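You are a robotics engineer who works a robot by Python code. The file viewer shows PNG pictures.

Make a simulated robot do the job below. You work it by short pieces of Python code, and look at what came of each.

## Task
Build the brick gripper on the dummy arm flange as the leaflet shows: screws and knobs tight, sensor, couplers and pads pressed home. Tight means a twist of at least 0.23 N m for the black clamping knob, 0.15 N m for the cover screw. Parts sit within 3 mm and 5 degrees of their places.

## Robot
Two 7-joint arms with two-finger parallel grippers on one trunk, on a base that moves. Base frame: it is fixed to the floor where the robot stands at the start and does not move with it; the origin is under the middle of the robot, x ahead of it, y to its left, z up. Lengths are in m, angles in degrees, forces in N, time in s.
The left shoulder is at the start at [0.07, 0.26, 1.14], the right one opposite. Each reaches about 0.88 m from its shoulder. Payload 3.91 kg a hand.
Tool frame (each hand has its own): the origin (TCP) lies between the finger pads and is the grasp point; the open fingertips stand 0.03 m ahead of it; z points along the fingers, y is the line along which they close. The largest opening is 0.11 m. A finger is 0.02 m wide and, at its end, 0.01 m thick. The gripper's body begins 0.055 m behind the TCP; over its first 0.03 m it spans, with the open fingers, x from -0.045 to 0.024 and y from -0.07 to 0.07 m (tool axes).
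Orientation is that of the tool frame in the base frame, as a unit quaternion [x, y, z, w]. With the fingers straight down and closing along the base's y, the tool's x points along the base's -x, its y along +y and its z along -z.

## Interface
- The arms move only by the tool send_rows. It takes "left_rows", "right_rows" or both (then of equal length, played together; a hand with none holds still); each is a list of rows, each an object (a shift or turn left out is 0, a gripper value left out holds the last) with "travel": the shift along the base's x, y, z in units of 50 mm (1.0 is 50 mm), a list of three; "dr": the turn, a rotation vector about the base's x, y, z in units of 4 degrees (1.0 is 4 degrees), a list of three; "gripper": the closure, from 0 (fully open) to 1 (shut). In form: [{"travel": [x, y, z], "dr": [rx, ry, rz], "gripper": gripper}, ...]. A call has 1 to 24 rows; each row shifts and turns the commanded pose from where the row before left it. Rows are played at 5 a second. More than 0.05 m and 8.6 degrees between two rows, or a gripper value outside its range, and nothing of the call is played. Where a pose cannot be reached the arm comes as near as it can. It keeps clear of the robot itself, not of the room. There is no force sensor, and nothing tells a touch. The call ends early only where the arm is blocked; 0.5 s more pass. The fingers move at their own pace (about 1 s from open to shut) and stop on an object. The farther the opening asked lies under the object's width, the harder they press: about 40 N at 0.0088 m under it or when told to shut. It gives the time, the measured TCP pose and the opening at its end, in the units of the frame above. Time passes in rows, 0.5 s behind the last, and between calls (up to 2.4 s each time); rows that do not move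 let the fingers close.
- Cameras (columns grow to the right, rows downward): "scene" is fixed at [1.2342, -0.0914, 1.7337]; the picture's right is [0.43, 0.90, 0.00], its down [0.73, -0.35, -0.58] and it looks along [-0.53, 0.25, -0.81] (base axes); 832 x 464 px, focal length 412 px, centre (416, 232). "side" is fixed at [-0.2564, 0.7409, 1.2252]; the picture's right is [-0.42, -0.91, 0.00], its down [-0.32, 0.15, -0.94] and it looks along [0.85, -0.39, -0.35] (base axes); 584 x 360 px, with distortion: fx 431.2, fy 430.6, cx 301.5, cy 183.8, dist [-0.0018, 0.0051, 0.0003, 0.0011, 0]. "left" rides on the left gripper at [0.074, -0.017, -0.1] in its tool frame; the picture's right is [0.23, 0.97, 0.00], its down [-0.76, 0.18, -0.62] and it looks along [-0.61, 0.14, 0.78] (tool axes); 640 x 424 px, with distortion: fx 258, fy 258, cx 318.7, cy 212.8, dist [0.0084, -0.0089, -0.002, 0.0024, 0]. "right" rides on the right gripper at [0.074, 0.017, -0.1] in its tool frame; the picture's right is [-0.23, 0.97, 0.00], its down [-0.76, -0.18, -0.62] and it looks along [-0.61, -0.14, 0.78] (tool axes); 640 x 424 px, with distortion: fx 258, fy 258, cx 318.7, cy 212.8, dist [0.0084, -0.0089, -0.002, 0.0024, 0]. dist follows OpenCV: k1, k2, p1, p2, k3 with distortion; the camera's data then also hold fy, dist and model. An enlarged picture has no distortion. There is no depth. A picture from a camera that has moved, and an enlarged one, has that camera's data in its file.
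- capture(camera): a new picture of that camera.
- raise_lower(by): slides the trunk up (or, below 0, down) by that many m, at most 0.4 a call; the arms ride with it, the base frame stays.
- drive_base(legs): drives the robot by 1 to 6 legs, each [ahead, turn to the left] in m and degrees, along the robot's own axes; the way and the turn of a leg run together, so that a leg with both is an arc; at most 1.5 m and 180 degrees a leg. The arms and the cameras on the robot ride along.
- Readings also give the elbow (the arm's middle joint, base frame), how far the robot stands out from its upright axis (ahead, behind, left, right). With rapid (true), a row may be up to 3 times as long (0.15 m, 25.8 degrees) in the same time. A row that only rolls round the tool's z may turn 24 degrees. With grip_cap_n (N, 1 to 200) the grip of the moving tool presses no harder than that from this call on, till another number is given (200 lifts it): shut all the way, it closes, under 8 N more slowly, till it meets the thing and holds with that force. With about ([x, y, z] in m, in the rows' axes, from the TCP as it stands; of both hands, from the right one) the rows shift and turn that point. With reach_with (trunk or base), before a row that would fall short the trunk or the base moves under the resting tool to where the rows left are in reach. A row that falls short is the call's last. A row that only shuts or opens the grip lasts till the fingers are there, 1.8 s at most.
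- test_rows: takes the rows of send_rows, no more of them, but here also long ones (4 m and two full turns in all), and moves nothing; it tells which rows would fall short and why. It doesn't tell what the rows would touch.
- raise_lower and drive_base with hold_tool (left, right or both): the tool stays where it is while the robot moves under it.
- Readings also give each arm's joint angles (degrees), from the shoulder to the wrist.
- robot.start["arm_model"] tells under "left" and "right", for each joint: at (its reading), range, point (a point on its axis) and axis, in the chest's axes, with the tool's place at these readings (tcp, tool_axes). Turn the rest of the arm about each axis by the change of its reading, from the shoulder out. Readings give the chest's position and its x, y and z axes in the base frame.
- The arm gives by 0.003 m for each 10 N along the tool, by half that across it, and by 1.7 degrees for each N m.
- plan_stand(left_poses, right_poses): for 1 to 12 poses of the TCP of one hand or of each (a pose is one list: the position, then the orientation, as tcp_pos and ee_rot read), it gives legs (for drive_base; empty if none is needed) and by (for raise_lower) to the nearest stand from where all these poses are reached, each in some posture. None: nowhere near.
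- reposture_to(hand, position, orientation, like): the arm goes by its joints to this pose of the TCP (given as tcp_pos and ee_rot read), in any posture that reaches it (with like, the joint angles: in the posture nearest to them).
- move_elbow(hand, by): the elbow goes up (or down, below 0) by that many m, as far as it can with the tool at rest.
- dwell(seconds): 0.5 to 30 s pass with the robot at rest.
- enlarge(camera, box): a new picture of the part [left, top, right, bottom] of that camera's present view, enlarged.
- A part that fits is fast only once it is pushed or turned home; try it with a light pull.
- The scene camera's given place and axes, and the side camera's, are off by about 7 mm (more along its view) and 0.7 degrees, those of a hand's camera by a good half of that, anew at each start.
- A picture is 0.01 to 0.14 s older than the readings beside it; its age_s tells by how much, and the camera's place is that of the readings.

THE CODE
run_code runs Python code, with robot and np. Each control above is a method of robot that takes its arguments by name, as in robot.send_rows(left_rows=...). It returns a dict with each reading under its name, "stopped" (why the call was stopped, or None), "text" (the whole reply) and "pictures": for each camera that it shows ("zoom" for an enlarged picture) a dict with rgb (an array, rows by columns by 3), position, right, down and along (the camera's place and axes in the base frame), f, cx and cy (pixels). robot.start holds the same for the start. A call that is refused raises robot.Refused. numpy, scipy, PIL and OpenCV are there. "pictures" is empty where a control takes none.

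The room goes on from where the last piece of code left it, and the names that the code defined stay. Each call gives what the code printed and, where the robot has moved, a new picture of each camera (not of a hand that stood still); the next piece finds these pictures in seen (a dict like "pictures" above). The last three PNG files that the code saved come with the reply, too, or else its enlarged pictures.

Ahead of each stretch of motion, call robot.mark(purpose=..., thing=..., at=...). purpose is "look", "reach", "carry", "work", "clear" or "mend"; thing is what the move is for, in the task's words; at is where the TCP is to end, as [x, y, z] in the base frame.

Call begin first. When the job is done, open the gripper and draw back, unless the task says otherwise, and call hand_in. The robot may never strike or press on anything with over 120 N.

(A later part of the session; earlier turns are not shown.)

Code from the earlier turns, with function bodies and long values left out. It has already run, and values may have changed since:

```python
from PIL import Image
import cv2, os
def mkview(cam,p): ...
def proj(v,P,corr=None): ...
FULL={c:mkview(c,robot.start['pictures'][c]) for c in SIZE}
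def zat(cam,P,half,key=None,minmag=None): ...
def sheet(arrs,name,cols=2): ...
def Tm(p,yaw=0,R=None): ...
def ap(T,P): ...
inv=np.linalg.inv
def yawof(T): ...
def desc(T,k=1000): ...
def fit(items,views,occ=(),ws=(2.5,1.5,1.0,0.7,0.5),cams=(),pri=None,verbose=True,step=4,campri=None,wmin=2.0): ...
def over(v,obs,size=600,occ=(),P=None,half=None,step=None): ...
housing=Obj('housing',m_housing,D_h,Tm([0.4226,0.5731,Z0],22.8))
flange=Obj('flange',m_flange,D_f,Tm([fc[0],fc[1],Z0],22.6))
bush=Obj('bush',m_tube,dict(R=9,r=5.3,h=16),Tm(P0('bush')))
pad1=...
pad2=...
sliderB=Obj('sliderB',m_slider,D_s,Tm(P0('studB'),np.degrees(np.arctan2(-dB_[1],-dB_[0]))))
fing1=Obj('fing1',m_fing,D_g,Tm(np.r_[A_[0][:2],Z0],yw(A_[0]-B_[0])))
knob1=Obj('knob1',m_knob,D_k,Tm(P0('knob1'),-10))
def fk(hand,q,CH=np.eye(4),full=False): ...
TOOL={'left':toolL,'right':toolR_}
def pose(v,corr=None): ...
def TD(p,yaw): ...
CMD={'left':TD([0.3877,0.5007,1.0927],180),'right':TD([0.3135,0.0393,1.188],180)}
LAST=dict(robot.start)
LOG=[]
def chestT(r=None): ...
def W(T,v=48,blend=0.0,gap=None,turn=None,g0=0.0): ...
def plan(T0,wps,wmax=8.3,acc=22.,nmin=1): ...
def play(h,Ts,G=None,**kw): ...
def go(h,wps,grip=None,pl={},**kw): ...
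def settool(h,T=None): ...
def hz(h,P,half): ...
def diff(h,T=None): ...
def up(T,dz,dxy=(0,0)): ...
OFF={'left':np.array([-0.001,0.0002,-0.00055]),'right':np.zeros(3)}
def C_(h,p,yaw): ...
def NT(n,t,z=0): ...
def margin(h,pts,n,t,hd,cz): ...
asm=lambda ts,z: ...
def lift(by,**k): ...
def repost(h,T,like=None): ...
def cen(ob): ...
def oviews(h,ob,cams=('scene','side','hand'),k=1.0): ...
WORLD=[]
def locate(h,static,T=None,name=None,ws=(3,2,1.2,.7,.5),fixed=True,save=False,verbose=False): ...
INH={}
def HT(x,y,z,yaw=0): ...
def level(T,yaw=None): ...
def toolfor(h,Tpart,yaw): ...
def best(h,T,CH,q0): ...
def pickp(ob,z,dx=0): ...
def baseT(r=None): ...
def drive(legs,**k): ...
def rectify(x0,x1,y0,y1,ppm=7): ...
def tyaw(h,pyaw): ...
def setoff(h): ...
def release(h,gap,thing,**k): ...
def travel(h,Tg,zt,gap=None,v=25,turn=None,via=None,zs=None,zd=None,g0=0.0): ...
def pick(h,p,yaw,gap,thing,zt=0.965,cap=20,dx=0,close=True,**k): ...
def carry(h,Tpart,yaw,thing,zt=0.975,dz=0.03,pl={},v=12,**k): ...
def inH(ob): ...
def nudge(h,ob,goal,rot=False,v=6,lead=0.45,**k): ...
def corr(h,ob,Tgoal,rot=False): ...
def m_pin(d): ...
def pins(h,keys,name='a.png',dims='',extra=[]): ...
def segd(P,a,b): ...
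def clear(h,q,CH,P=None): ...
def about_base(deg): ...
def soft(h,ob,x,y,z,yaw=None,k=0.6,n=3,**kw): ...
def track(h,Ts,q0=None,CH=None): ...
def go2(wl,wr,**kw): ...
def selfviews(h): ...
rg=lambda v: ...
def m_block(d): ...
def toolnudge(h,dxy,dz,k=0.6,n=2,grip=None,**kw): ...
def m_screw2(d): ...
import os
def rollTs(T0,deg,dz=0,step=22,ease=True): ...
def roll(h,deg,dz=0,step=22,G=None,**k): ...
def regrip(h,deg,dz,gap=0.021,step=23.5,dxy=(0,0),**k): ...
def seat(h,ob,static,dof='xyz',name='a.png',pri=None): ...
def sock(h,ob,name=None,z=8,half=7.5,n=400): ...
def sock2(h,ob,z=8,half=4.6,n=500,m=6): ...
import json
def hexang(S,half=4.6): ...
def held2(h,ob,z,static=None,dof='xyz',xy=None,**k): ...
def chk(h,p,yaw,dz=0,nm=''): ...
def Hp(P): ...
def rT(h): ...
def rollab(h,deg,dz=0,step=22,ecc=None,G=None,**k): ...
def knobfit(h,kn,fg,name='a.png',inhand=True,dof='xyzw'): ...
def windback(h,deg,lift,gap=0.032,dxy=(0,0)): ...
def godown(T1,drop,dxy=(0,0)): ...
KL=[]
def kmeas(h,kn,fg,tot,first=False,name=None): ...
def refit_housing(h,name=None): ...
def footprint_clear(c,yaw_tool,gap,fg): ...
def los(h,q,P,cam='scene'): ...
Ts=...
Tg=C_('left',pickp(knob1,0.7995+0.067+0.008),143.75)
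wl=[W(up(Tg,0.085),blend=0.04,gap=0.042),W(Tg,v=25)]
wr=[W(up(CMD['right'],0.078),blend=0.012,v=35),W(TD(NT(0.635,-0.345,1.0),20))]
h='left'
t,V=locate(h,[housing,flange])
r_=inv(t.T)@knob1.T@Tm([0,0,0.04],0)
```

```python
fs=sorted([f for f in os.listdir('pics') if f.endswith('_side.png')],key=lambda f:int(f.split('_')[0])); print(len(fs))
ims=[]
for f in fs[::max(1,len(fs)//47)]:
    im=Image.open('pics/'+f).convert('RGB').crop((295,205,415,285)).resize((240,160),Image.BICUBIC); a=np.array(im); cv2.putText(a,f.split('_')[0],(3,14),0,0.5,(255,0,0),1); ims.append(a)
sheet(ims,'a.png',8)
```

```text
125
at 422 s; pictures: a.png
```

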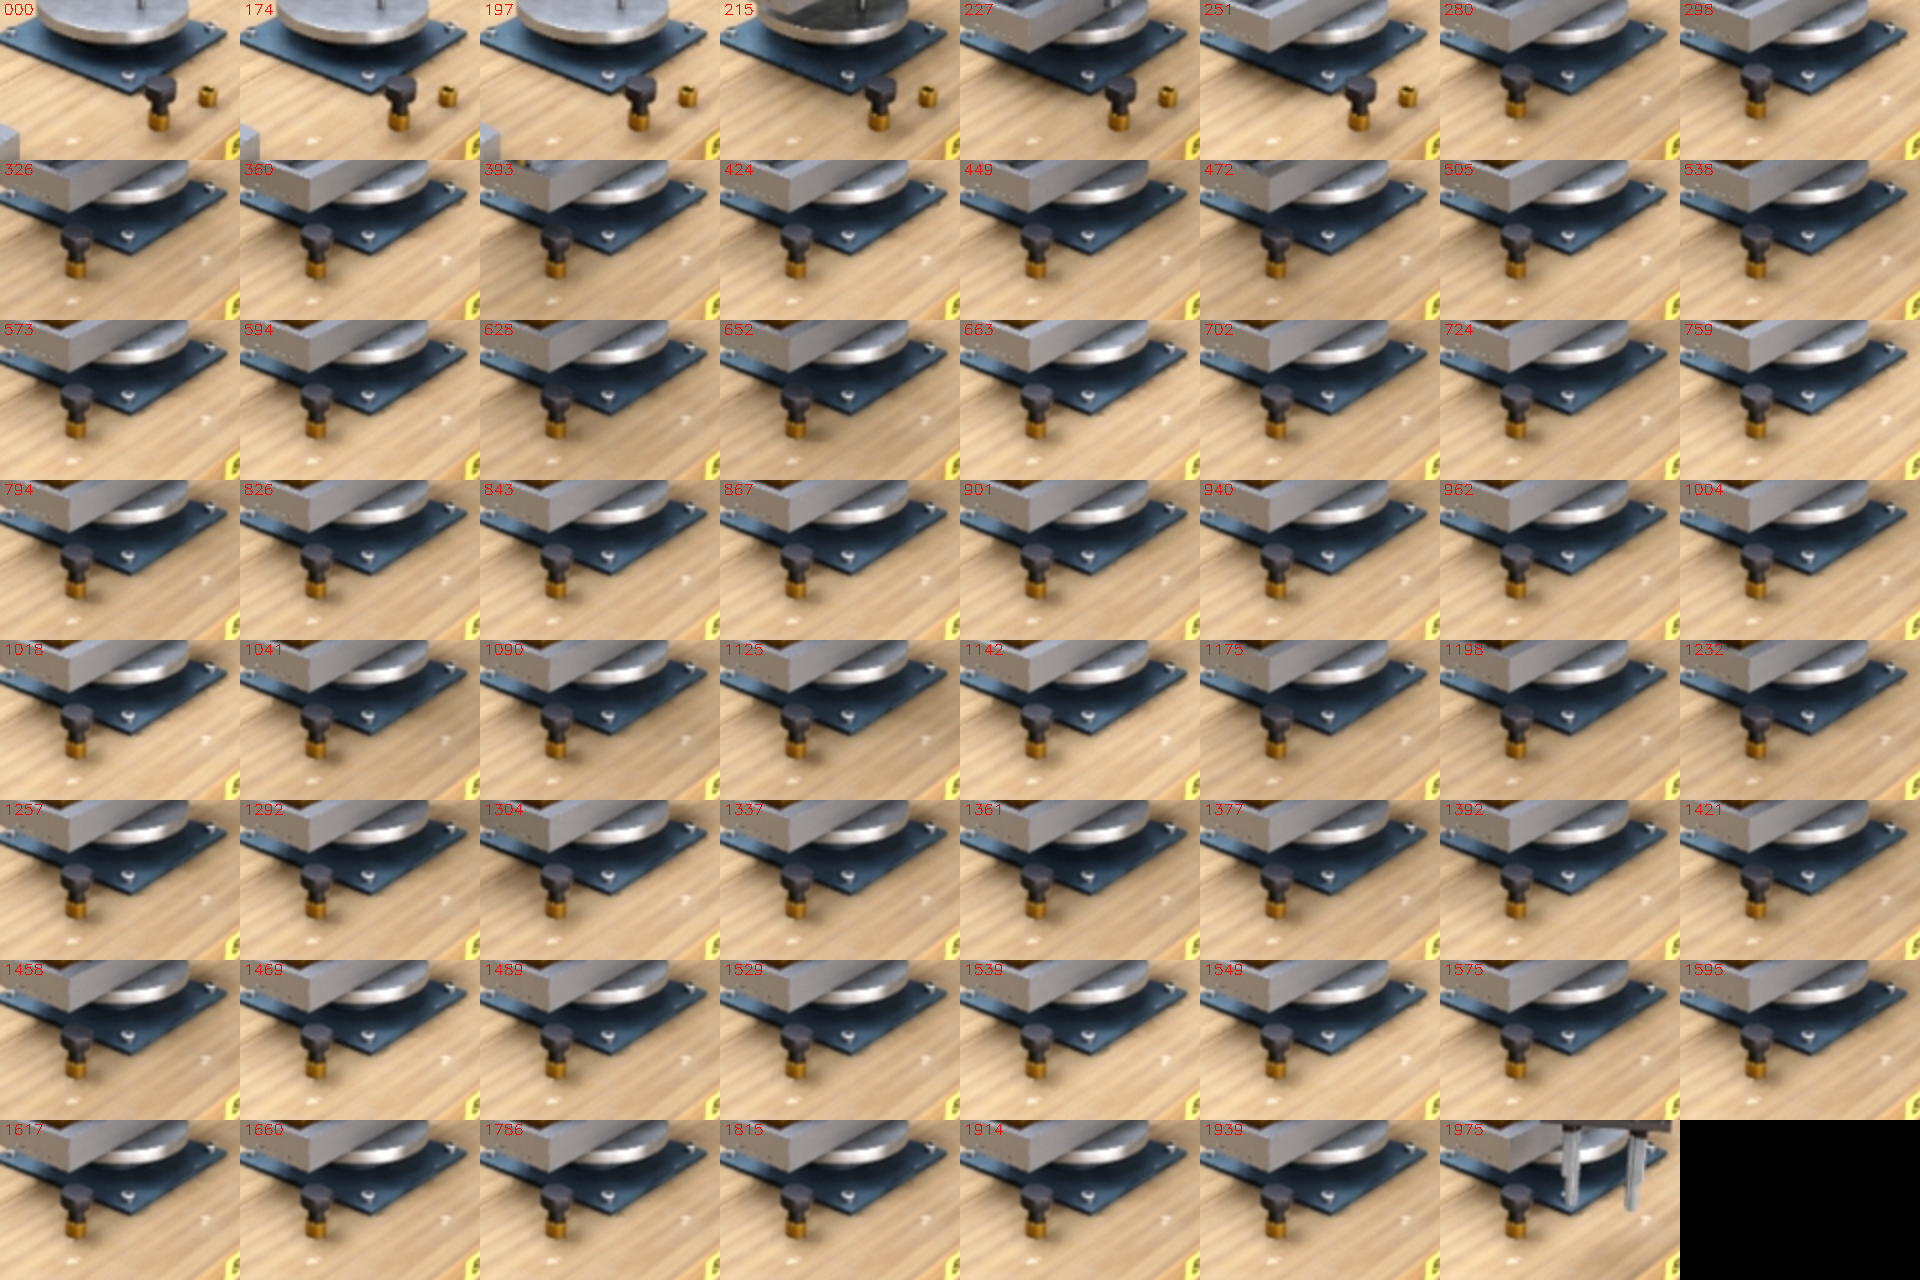

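```python
al=sorted([f for f in os.listdir('pics') if f.endswith('.png') and not f.endswith('zoom.png') and 240<=int(f.split('_')[0])<=282],key=lambda f:int(f.split('_')[0])); print(al)
ims=[]
for f in al:
    im=Image.open('pics/'+f).convert('RGB')
    if 'side' in f: im=im.crop((270,130,470,300))
    elif 'scene' in f: im=im.crop((330,80,500,225))
    im=im.resize((400,340 if 'side' in f or 'scene' in f else 265),Image.BICUBIC); a=np.array(im); cv2.putText(a,f[:-4],(3,18),0,0.6,(255,0,0),2); ims.append(a)
sheet(ims,'b.png',5)
v=mkview('side',robot.capture(camera='side')['pictures']['side']); C,R=pose(FULL['side'])
from scipy.optimize import least_squares
r=least_squares(lambda p:proj(FULL['side'],np.r_[p,0.8])-[333,262],[0.35,0.38]); print(r.x)
knob1.T=Tm(np.r_[r.x,0.7995],144); bestk=None
t=TOOL['left']; knob1.pri=[4,4,0.5,.2,.2,20]
V={knob1.name:oviews(h,knob1,('side','hand'),1.8)}
sheet([over(v,[knob1],450,occ=[t]+WORLD,P=cen(knob1)[0],half=0.045) for v in V[knob1.name]],'a.png',3)
```

```text
['247_right.png', '251_right.png', '251_left.png', '251_side.png', '251_scene.png', '252_left.png', '261_left.png', '261_right.png', '261_side.png', '261_scene.png', '262_left.png', '272_left.png', '280_right.png', '280_side.png', '280_left.png', '280_scene.png', '282_left.png']
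[0.3743 0.3892]
at 422 s; pictures: b.png, a.png
```

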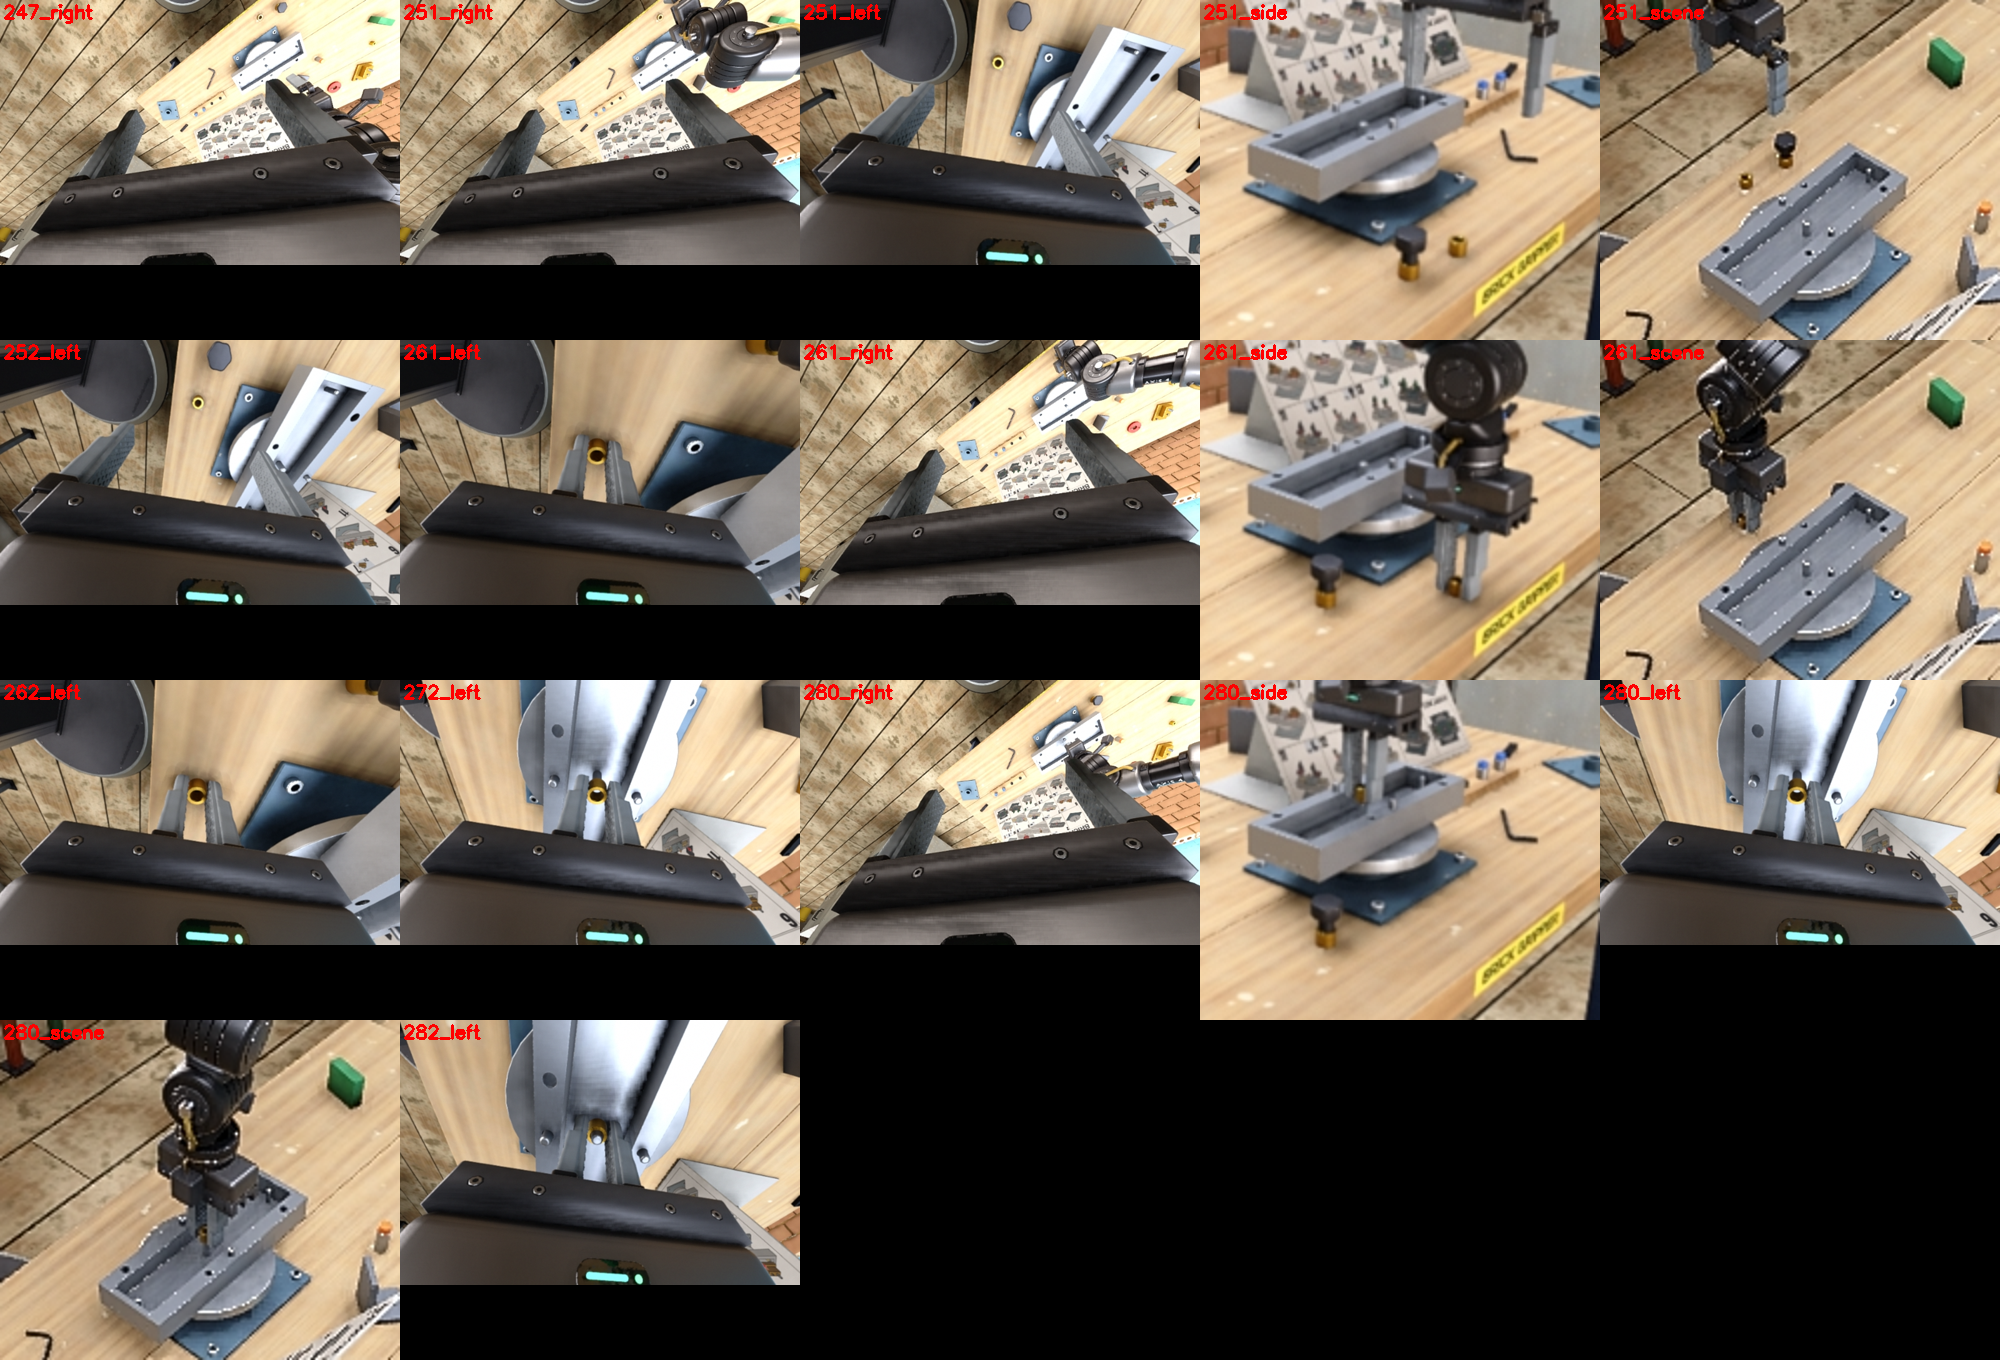

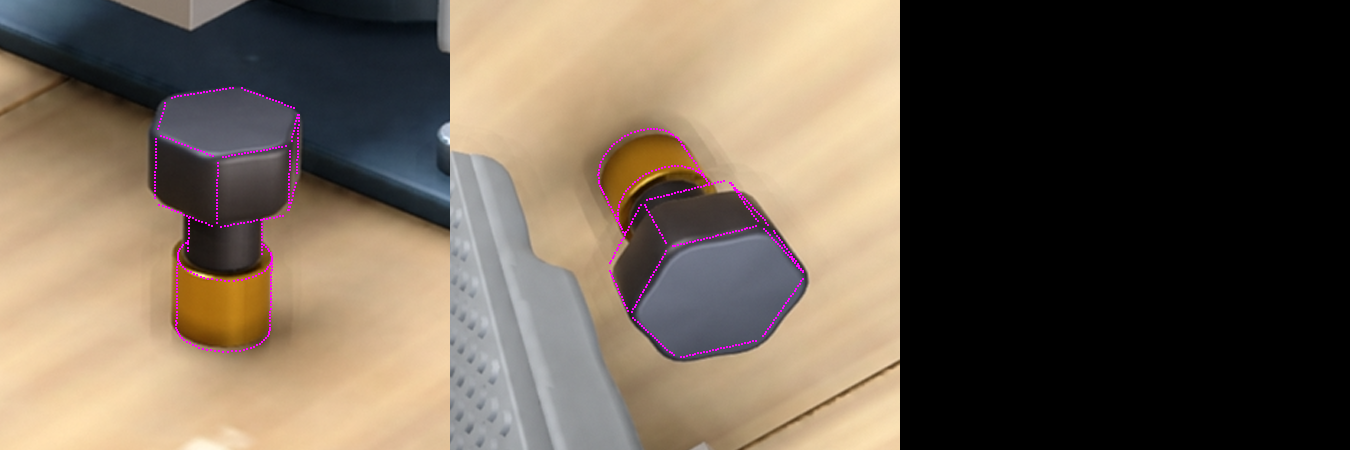

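```python
for hh,T,r in LOG[:14]:
    print(hh,'t',r['time_s'],np.round(T[:3,3]*1000),'yaw %.0f'%yawof(T),'gap',r[hh+'_finger_gap'],'base',r['robot x, y, heading'],r['stopped'])
for n in('251_left','252_left','261_left'):
    j=json.load(open('pics/'+n+'.json')); print(n,{k:j[k] for k in j if k in('position','time_s','age_s')})
print(desc(bush.T))
```

```text
left t 2.6 [422. 573. 885.] yaw -157 gap 0.1102 base [-0.0026, 0.0012, 0.2] None
left t 5.1 [423. 572. 838.] yaw -157 gap 0.0962 base [-0.0026, 0.0012, 0.2] None
left t 10.6 [504. 274. 944.] yaw 113 gap 0.0962 base [-0.0026, 0.0012, 0.2] None
left t 11.9 [504. 275. 928.] yaw 113 gap 0.0962 base [-0.0026, 0.0012, 0.2] None
left t 13.7 [504. 274. 887.] yaw 113 gap 0.0962 base [-0.0026, 0.0012, 0.2] None
left t 15.1 [504. 274. 887.] yaw 113 gap 0.1101 base [-0.0026, 0.0012, 0.2] None
left t 29.8 [339. 263. 833.] yaw 113 gap 0.0173 base [-0.0026, 0.0012, 0.2] None
left t 32.4 [504. 274. 917.] yaw 113 gap 0.0173 base [-0.0026, 0.0012, 0.2] None
left t 33.6 [504. 274. 889.] yaw 113 gap 0.0173 base [-0.0026, 0.0012, 0.2] None
left t 34.6 [504. 274. 889.] yaw 113 gap 0.024 base [-0.0026, 0.0012, 0.2] None
left t 37.4 [442. 611. 960.] yaw 84 gap 0.0716 base [-0.0026, 0.0012, 0.2] None
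left t 42.6 [704. 611. 833.] yaw 84 gap 0.0534 base [0.2571, -0.0018, 0.2] None
left t 46.0 [504. 273. 922.] yaw 23 gap 0.0534 base [0.2571, -0.0018, 0.2] None
left t 47.0 [506. 274. 905.] yaw 22 gap 0.0534 base [0.2571, -0.0018, 0.2] None
251_left {'position': [0.292, 0.325, 1.0927], 'age_s': 0.044}
252_left {'position': [0.292, 0.325, 1.0927], 'age_s': 0.044}
261_left {'position': [0.2937, 0.3256, 0.9323], 'age_s': 0.033}
p=[502.82 273.5  857.75] yaw=-67.23 tilt(zx,zy)=(0.07,0.05)
at 422 s; pictures: none, as the robot has not moved
```

```python
V={knob1.name:oviews(h,knob1,('side','hand'),1.2)}; fit([(knob1,'xyw','')],V,[t]+WORLD,ws=(2.5,1.5,1,.6,.4)); print(np.round(inH(knob1),1))
ims=[]
for p_ in(pad1,pad2):
    p_.pri=[3,3,.3,.2,.2,3]; Vp={p_.name:oviews(h,p_,('scene','side'),1.3)}; fit([(p_,'xyw','')],Vp,[],ws=(2.5,1.5,1,.6,.4)); ims+=[over(v,[p_],400) for v in Vp[p_.name]]
sheet(ims,'b.png',4)
setoff(h); yk=yawof(knob1.T)%360; print(yk)
Tg=C_(h,pickp(knob1,0.7995+0.067+0.007),yk); c=CMD[h]
wp=[W(up(c,0.018),blend=0.007,v=30),W(up(Tg,c[2,3]+0.018-Tg[2,3]),blend=0.007),W(Tg,v=20)]
robot.mark(purpose='reach',thing='clamping knob',at=[float(x) for x in up(Tg,-0.007)[:3,3]])
go(h,wp)
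t,V=locate(h,[housing]); knob1.pri=[1,1,0.5,.2,.2,2]; V[knob1.name]=oviews(h,knob1,('side','hand'),1.2)
fit([(t,'xyzabw',''),(housing,'',''),(knob1,'xyw','')],V,WORLD,ws=(2,1.2,.7,.5)); print(diff(h))
sheet([over(v,[knob1],450,occ=[t]+WORLD) for v in V[knob1.name]],'a.png',3)
r_=inv(t.T)@knob1.T@Tm([0,0,0.04],0); print(desc(r_))
```

```text
knob1 p=[375.92 389.29 799.5 ] yaw=147.72 tilt(zx,zy)=(0.00,0.00) sd xyw [0.07 0.05 0.75] | side:126/163 0.22mm left:189/292 0.19mm
[-155.9  -72.1  -50.3]
pad1 p=[258.68 621.52 799.5 ] yaw=-83.49 tilt(zx,zy)=(0.00,0.00) sd xyw [0.14 0.04 0.09] | scene:114/114 0.23mm side:240/240 0.09mm
pad2 p=[447.86 699.34 799.5 ] yaw=-19.50 tilt(zx,zy)=(0.00,0.00) sd xyw [0.09 0.05 0.3 ] | scene:132/133 0.30mm side:255/272 0.09mm
147.72090127080475
5 rows
left t=423.9 read-cmd mm [ 0.3  0.  -0.9] deg [ 0.06  0.22 -0.24] gap 42.4 q [68.7, 19.2, -121.0, 101.3, -55.8, -26.7, 87.1] elbow [0.2442, 0.5414, 1.2614] chest z 1.4106
tool p=[376.56 390.27 873.04] yaw=147.36 tilt(zx,zy)=(-0.21,-0.07) vis-cmd [-2.61 -1.01 -0.34] [-0.07  0.21 -0.36]
gl p=[376.89 390.11 872.82] yaw=147.34 tilt(zx,zy)=(-0.22,-0.05) sd xyzabw [0.12 0.08 0.11 0.08 0.08 0.11] | scene:46/46 0.20mm side:126/127 0.13mm
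housing p=[502.81 273.5  849.75] yaw=-67.23 tilt(zx,zy)=(0.07,0.05) sd  [] | left:38/39 0.18mm
knob1 p=[375.35 389.33 799.5 ] yaw=145.17 tilt(zx,zy)=(0.00,0.00) sd xyw [0.12 0.1  0.57] | side:145/164 0.28mm left:206/260 0.18mm
(array([-2.28, -1.17, -0.57]), array([-0.05,  0.22, -0.38]))
p=[ 0.78 -1.4  33.32] yaw=2.17 tilt(zx,zy)=(0.16,-0.16)
at 424 s; pictures: scene, left, side, b.png, a.png
```

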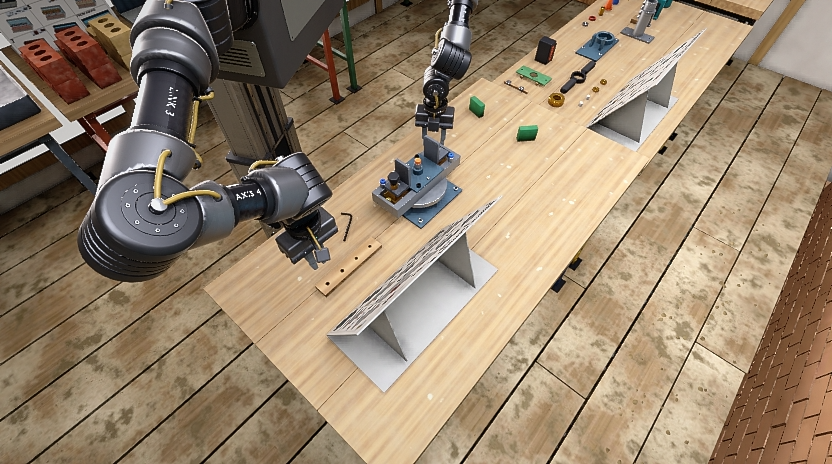

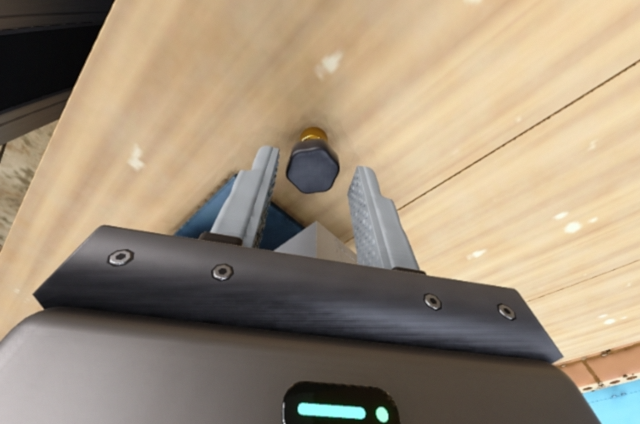

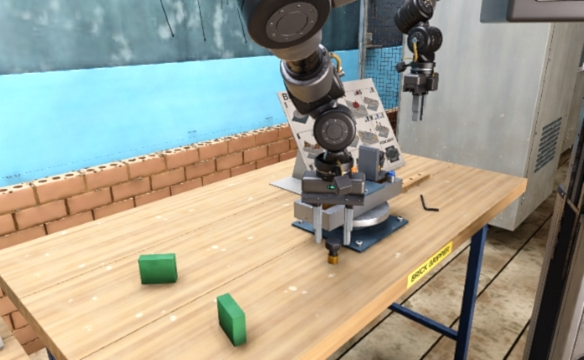

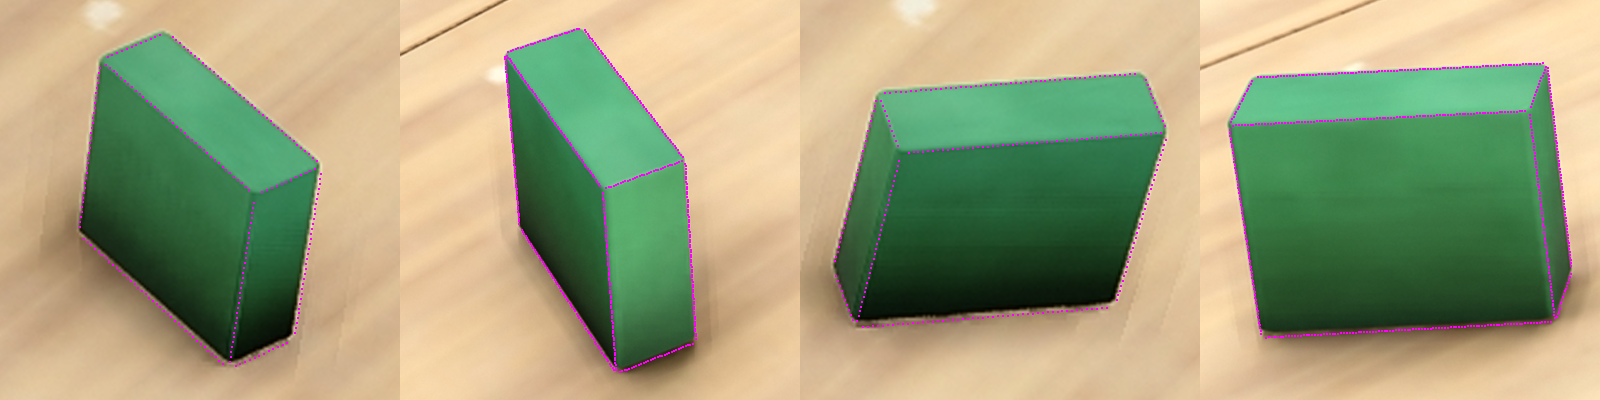

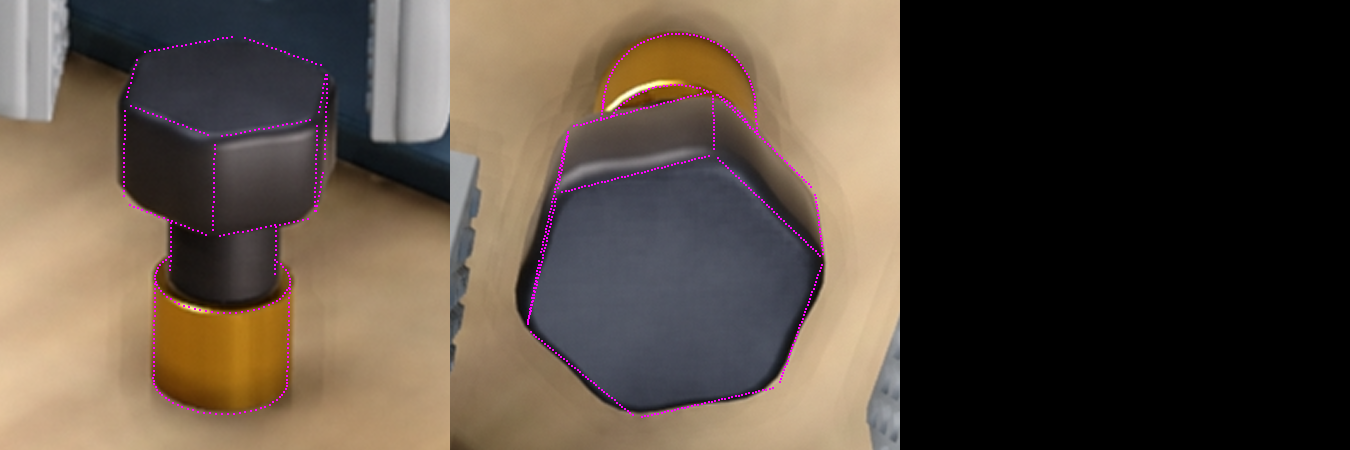

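```python
fing1.pri=[1,1,.4,.4,.4,1]; sliderB.pri=[1,1,.3,.3,.3,1]
toolnudge(h,(0.0006,-0.0015),-0.0060,k=0.8,n=2,grip=0.0,grip_cap_n=200)
t=settool(h,up(CMD[h],-0.0006,(-0.0023,-0.0012))); INH[h]=inv(t.T)@knob1.T; INH[h][:2,3]=0; print(desc(INH[h]))
assert 0.026<LAST['left_finger_gap']<0.030
OFF[h]=np.array([-0.002,-0.002,-0.0006])
Gp=HT(-95.4,-0.6,72.5); Tt=toolfor(h,Gp,197); c=CMD[h]
wp=[W(up(c,1.005-c[2,3]),blend=0.025,v=40),W(up(Tt,1.005-Tt[2,3]),blend=0.008),W(Tt,v=12)]
Ts,G=plan(c,wp); tr=track(h,Ts); print(np.round(np.c_[tr,[Hp((up(T,OFF[h][2],OFF[h][:2])@INH[h])[:3,3]) for T in Ts]]).astype(int))
robot.mark(purpose='carry',thing='clamping knob',at=[float(x) for x in up(Tt,-0.012)[:3,3]])
go(h,wp)
V=knobfit(h,knob1,fing1,dof='xyzabw')
V={sliderB.name:[zat('side',ap(sliderB.T,(0,0,0.045)),0.02),zat('scene',ap(sliderB.T,(0,0,0.045)),0.02),hz(h,ap(sliderB.T,(0,0,0.045)),0.02)]}
fit([(sliderB,'xy','')],V,WORLD+[knob1,TOOL[h]],ws=(1.5,1,.6,.4)); sp=Hp(ap(sliderB.T,(0,0,0.059))); print(sp)
sheet([over(v,[sliderB,knob1],500,occ=WORLD+[knob1],P=ap(sliderB.T,(0,0,0.058)),half=0.018) for v in V[sliderB.name]],'b.png',3)
```

```text
left t=425.6 read-cmd mm [-0.7 -3.  -1.3] deg [-0.08  0.14  0.23] gap 27.5 q [67.7, 19.1, -121.1, 100.4, -55.2, -27.1, 86.8] elbow [0.2461, 0.5377, 1.2568] chest z 1.4106
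p=[ 0.    0.   67.29] yaw=2.55 tilt(zx,zy)=(0.00,0.00)
[[  69   20 -121  102  -56  -27   88    0  261 -155  -72  -41]
 [  72   20 -120  107  -60  -26   92    0  268 -155  -72  -11]
 [  76   21 -118  113  -64  -24   98    0  281 -155  -72   26]
 [  81   21 -116  119  -67  -22  103    0  296 -155  -72   64]
 [  83   20 -115  120  -69  -19  109    0  295 -149  -65   84]
 [  83   19 -114  119  -70  -18  118    0  285 -141  -56   87]
 [  83   17 -113  117  -70  -17  125    0  272 -132  -44   87]
 [  83   15 -112  114  -71  -16  133    0  258 -122  -33   87]
 [  82   13 -111  112  -71  -15  140    0  245 -113  -22   87]
 [  82   11 -110  109  -72  -15  148    0  232 -104  -10   87]
 [  82   10 -109  108  -72  -14  152    0  223  -98   -3   87]
 [  81   10 -110  106  -72  -15  153    0  217  -95   -1   81]
 [  80    9 -110  105  -71  -15  152    0  214  -95   -1   73]]
13 rows
left t=428.7 read-cmd mm [-1.1 -2.1  0.1] deg [-0.21 -0.15 -0.32] gap 27.6 q [80.2, 9.3, -110.6, 105.7, -70.8, -15.2, 152.4] elbow [0.3187, 0.5275, 1.3351] chest z 1.4106
gl p=[464.27 361.3  989.39] yaw=-163.35 tilt(zx,zy)=(0.03,-0.18) sd xyzabw [0.07 0.05 0.09 0.02 0.03 0.01] | scene:69/69 0.06mm side:122/123 0.09mm
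housing p=[502.81 273.5  849.75] yaw=-67.23 tilt(zx,zy)=(0.07,0.05) sd  [] | left:378/386 0.11mm left:276/278 0.06mm left:378/378 0.07mm
cover p=[502.85 273.88 885.96] yaw=-67.22 tilt(zx,zy)=(0.13,-0.09) sd  [] | left:410/426 0.22mm
fing1 p=[465.16 361.35 895.85] yaw=112.93 tilt(zx,zy)=(0.16,0.10) sd xyzabw [0.08 0.06 0.06 0.07 0.11 0.12] | scene:195/197 0.23mm side:295/296 0.08mm left:247/267 0.14mm
knob1 p=[463.93 361.5  922.92] yaw=-166.58 tilt(zx,zy)=(0.08,-0.46) sd xyzabw [0.11 0.11 0.1  0.19 0.17 0.54] | scene:49/53 0.24mm side:116/129 0.22mm left:214/275 0.20mm
 vis-cmd [-3.16 -1.99 -0.72] [-0.18 -0.03 -0.35]
 rel tool p=[ 0.25  0.5  66.47] yaw=3.24 tilt(zx,zy)=(0.07,-0.64)
 knob p=[-96.17  -1.91  73.2 ] yaw=-99.35 tilt(zx,zy)=(0.47,-0.19)
 finger p=[-95.56  -0.79  46.13] yaw=-179.84 tilt(zx,zy)=(-0.01,0.10)
sliderB p=[464.84 361.26 857.46] yaw=112.74 tilt(zx,zy)=(0.53,-0.15) sd xy [0.12 0.06] | side:78/80 0.19mm scene:25/25 0.17mm left:63/63 0.08mm
[-95.2565  -0.7128  66.7287]
at 429 s; pictures: scene, left, side, a.png, b.png
```

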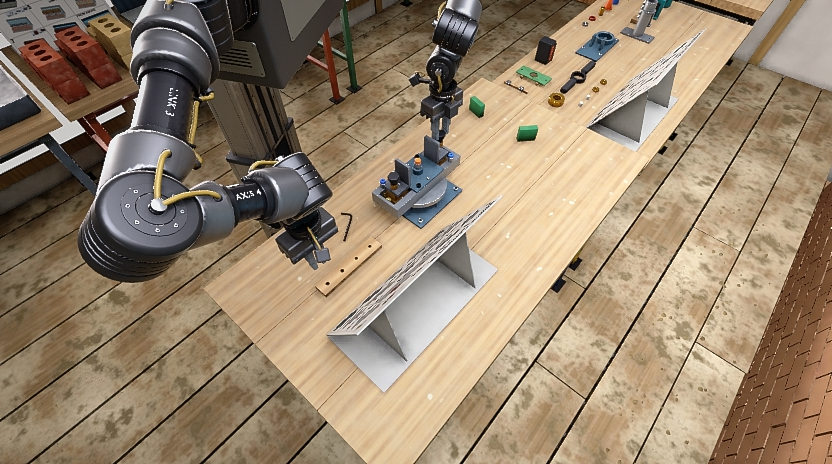

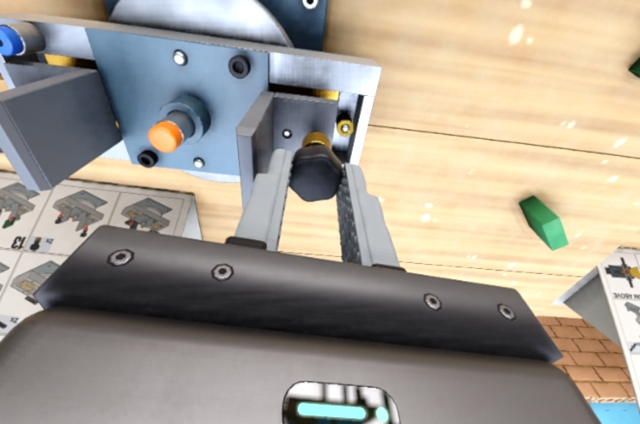

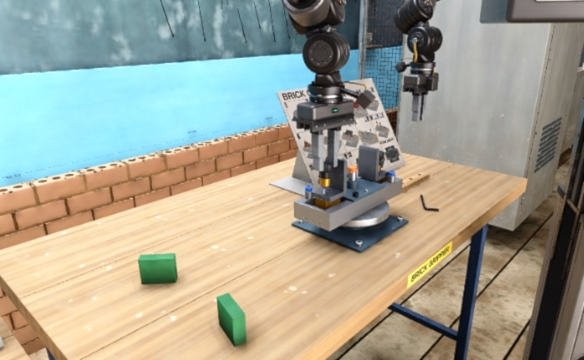

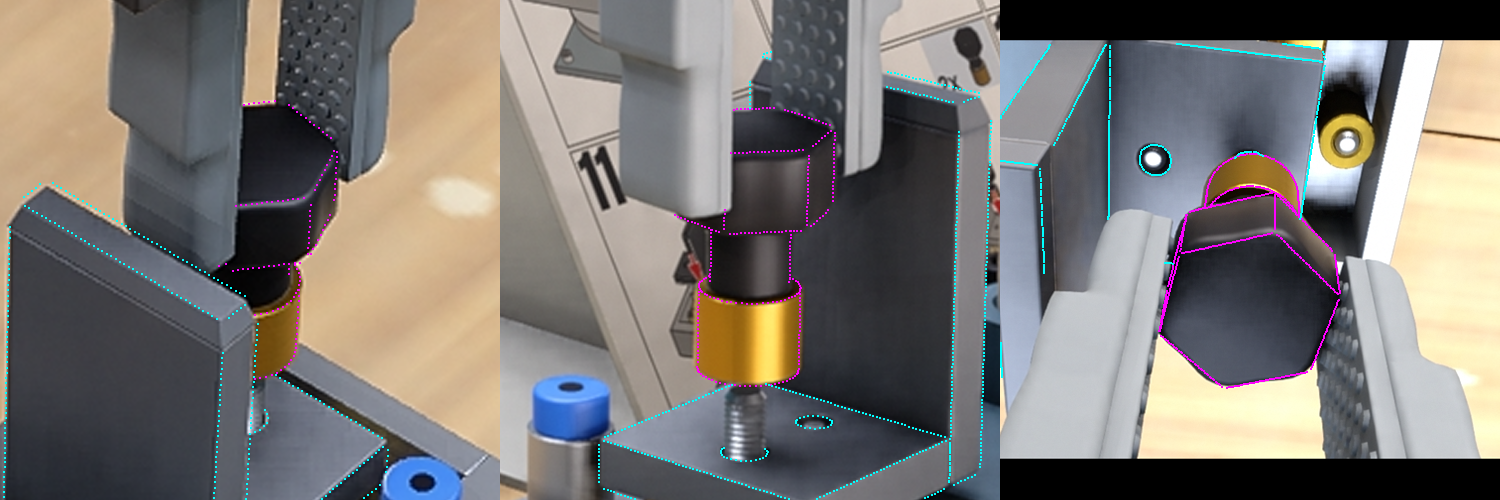

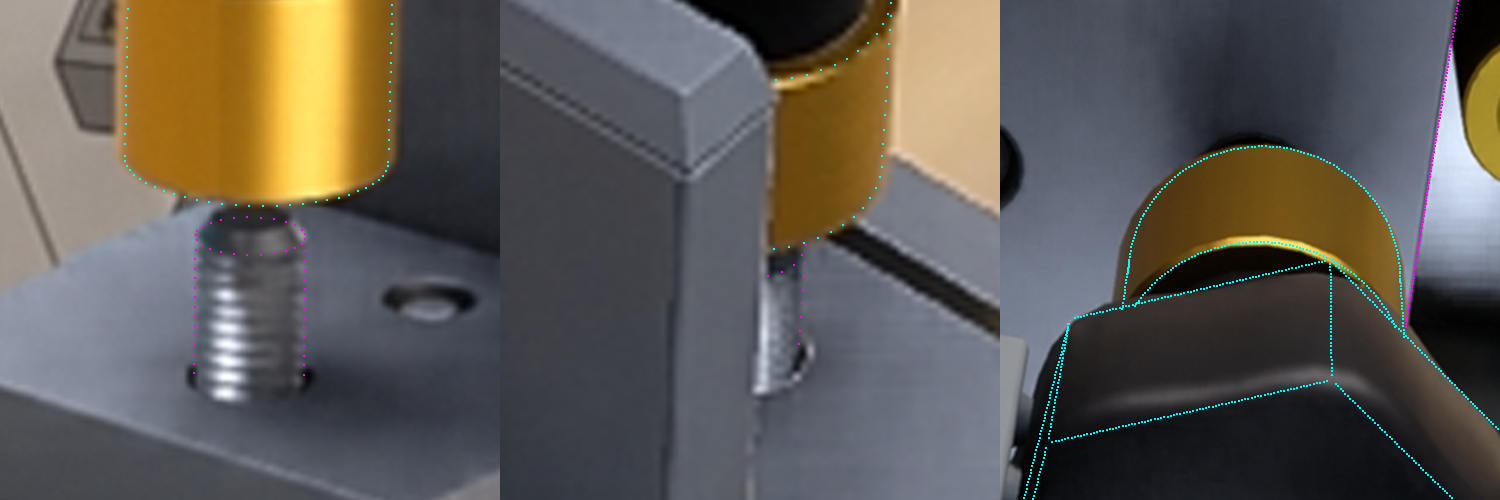

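```python
import inspect
h='left'
p=CMD[h][:3,3]
robot.mark(purpose='carry',thing='black clamping knob',at=[float(p[0]),float(p[1]),float(p[2]-0.014)])
soft(h,knob1,sp[0],sp[1],68.3,k=0.75,n=2)
V=knobfit(h,knob1,fing1,name='a.png',dof='xyz')
print(ap(inv(housing.T)@fing1.T,(0,0,0.0206))*1000)
print(KL)
```

```text
left t=429.4 read-cmd mm [-0.6 -4.   0.9] deg [-0.21 -0.15 -0.32] gap 27.6 q [79.7, 9.0, -110.8, 104.9, -70.6, -15.5, 151.9] elbow [0.3196, 0.5246, 1.332] chest z 1.4106
gl p=[465.91 360.7  985.21] yaw=-163.32 tilt(zx,zy)=(0.01,-0.13) sd xyzabw [0.07 0.06 0.08 0.03 0.04 0.01] | scene:69/69 0.09mm side:113/123 0.12mm
housing p=[502.81 273.5  849.75] yaw=-67.23 tilt(zx,zy)=(0.07,0.05) sd  [] | left:353/363 0.12mm left:255/258 0.06mm left:360/360 0.09mm
cover p=[502.85 273.88 885.96] yaw=-67.22 tilt(zx,zy)=(0.13,-0.09) sd  [] | left:408/428 0.20mm
fing1 p=[465.18 361.33 895.83] yaw=112.97 tilt(zx,zy)=(0.21,0.08) sd xyzabw [0.08 0.06 0.06 0.08 0.12 0.12] | scene:193/195 0.23mm side:288/289 0.10mm left:239/262 0.14mm
knob1 p=[465.51 361.01 918.77] yaw=-166.56 tilt(zx,zy)=(0.10,-0.51) sd xyz [0.08 0.06 0.1 ] | scene:50/54 0.24mm side:118/128 0.28mm left:201/274 0.20mm
 vis-cmd [-2.61 -2.3  -0.  ] [-0.13 -0.01 -0.32]
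 rel tool p=[ 0.26  0.55 66.44] yaw=3.24 tilt(zx,zy)=(0.08,-0.64)
 knob p=[-95.11  -0.63  69.05] yaw=-99.33 tilt(zx,zy)=(0.52,-0.19)
 finger p=[-95.54  -0.78  46.11] yaw=-179.80 tilt(zx,zy)=(0.03,0.14)
[-95.5282  -0.7294  66.7089]
[(0, np.float64(-0.05), 1.5990761246341527), (125, np.float64(-0.18), 0.4468783787227614), (140, np.float64(0.01), 0.29348430763965755), (155, np.float64(0.12), 0.331856794606944), (170, np.float64(0.13), 0.022788695837666323), (185, np.float64(0.14), 0.8700297403669082), (200, np.float64(0.12), 0.8566338722328946), (215, np.float64(0.07), 0.5065960251866694), (230, np.float64(0.06), -1.715806731323882), (250, np.float64(-0.22), -1.7718271148153832), (0, np.float64(-0.15), -122.6813144473752), (50, np.float64(0.02), -122.0658643107766), (65, np.float64(0.38), -121.51936364382719), (80, np.float64(0.63), -119.28447809664144), (88, np.float64(0.46), -121.89224958595811)]
at 429 s; pictures: scene, left, side, a.png
```

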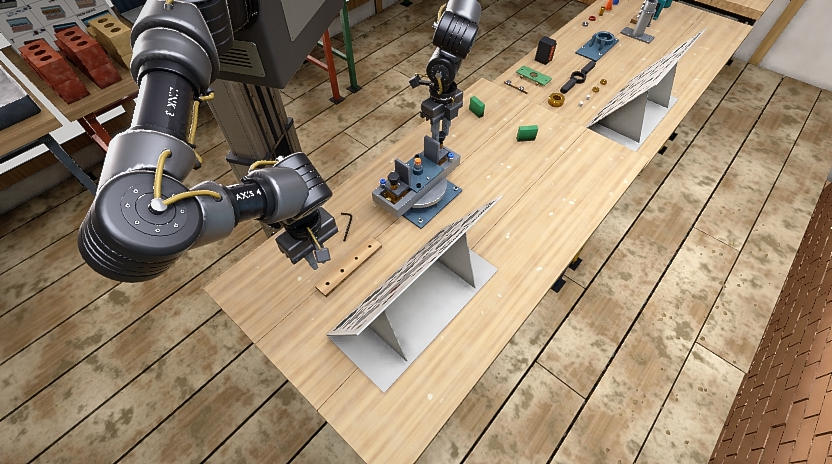

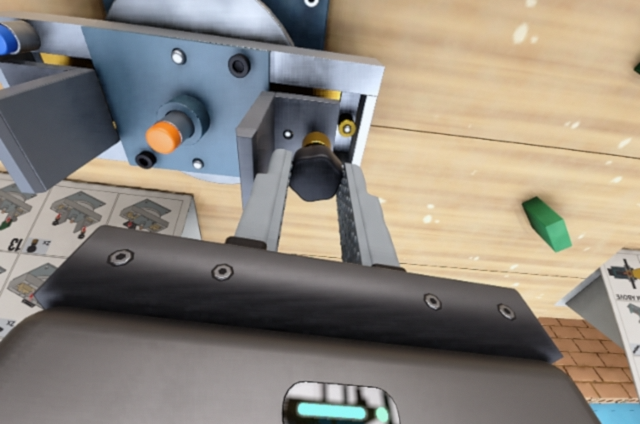

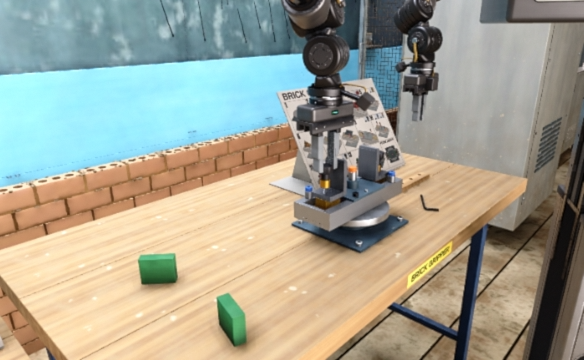

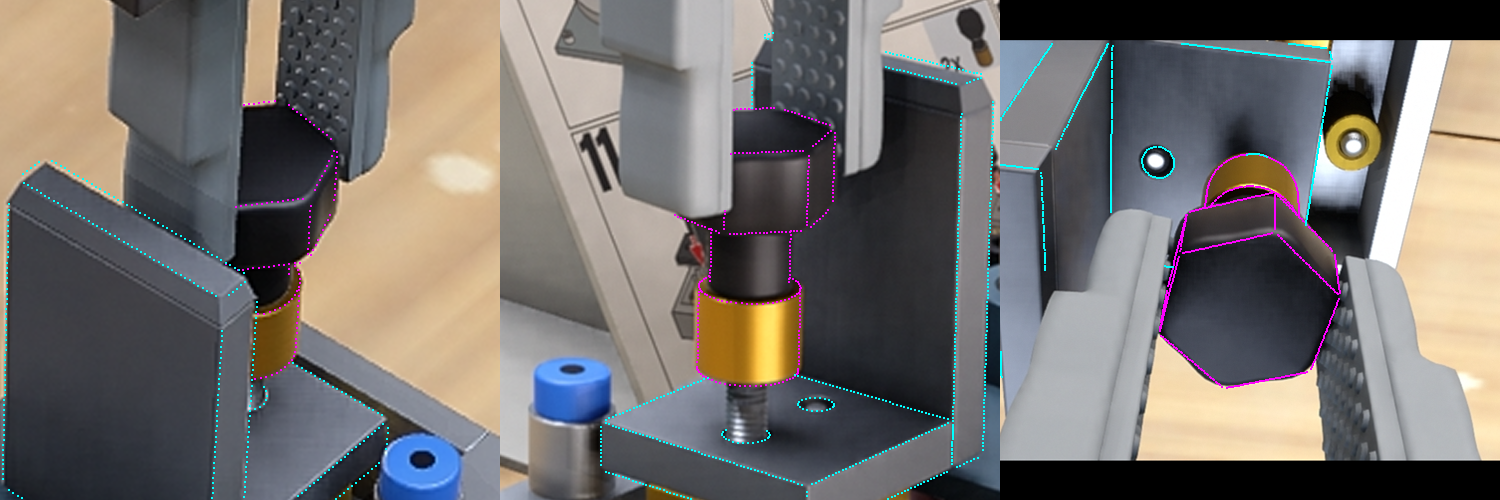

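```python
c=CMD[h]
play(h,[up(c,-0.0035),up(c,-0.007),up(c,-0.0105)])
V=knobfit(h,knob1,fing1,name='a.png',dof='xyz')
```

```text
left t=430.2 read-cmd mm [-1.6 -2.6  1.5] deg [-0.42 -0.29 -0.45] gap 27.6 q [78.7, 9.1, -111.1, 103.6, -69.8, -16.0, 150.5] elbow [0.3182, 0.5235, 1.3234] chest z 1.4111
gl p=[465.75 361.21 976.99] yaw=-163.40 tilt(zx,zy)=(0.21,-0.44) sd xyzabw [0.07 0.06 0.08 0.03 0.04 0.01] | scene:67/67 0.07mm side:114/122 0.10mm
housing p=[502.81 273.5  849.75] yaw=-67.23 tilt(zx,zy)=(0.07,0.05) sd  [] | left:342/350 0.17mm left:254/254 0.07mm left:352/356 0.07mm
cover p=[502.85 273.88 885.96] yaw=-67.22 tilt(zx,zy)=(0.13,-0.09) sd  [] | left:402/420 0.22mm
fing1 p=[465.2  361.39 895.95] yaw=112.94 tilt(zx,zy)=(0.76,-0.16) sd xyzabw [0.08 0.07 0.07 0.08 0.1  0.12] | scene:189/191 0.23mm side:281/285 0.13mm left:226/260 0.13mm
knob1 p=[465.49 361.2  910.62] yaw=-166.64 tilt(zx,zy)=(-0.08,-0.23) sd xyz [0.08 0.07 0.1 ] | scene:47/52 0.22mm side:117/127 0.32mm left:205/274 0.21mm
 vis-cmd [-2.77 -1.79  2.28] [-0.44 -0.21 -0.4 ]
 rel tool p=[ 0.33  0.62 66.37] yaw=3.24 tilt(zx,zy)=(0.07,-0.68)
 knob p=[-95.3   -0.56  60.89] yaw=-99.41 tilt(zx,zy)=(0.20,-0.25)
 finger p=[-95.58  -0.74  46.23] yaw=-179.83 tilt(zx,zy)=(0.45,0.55)
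at 430 s; pictures: scene, left, side, a.png
```

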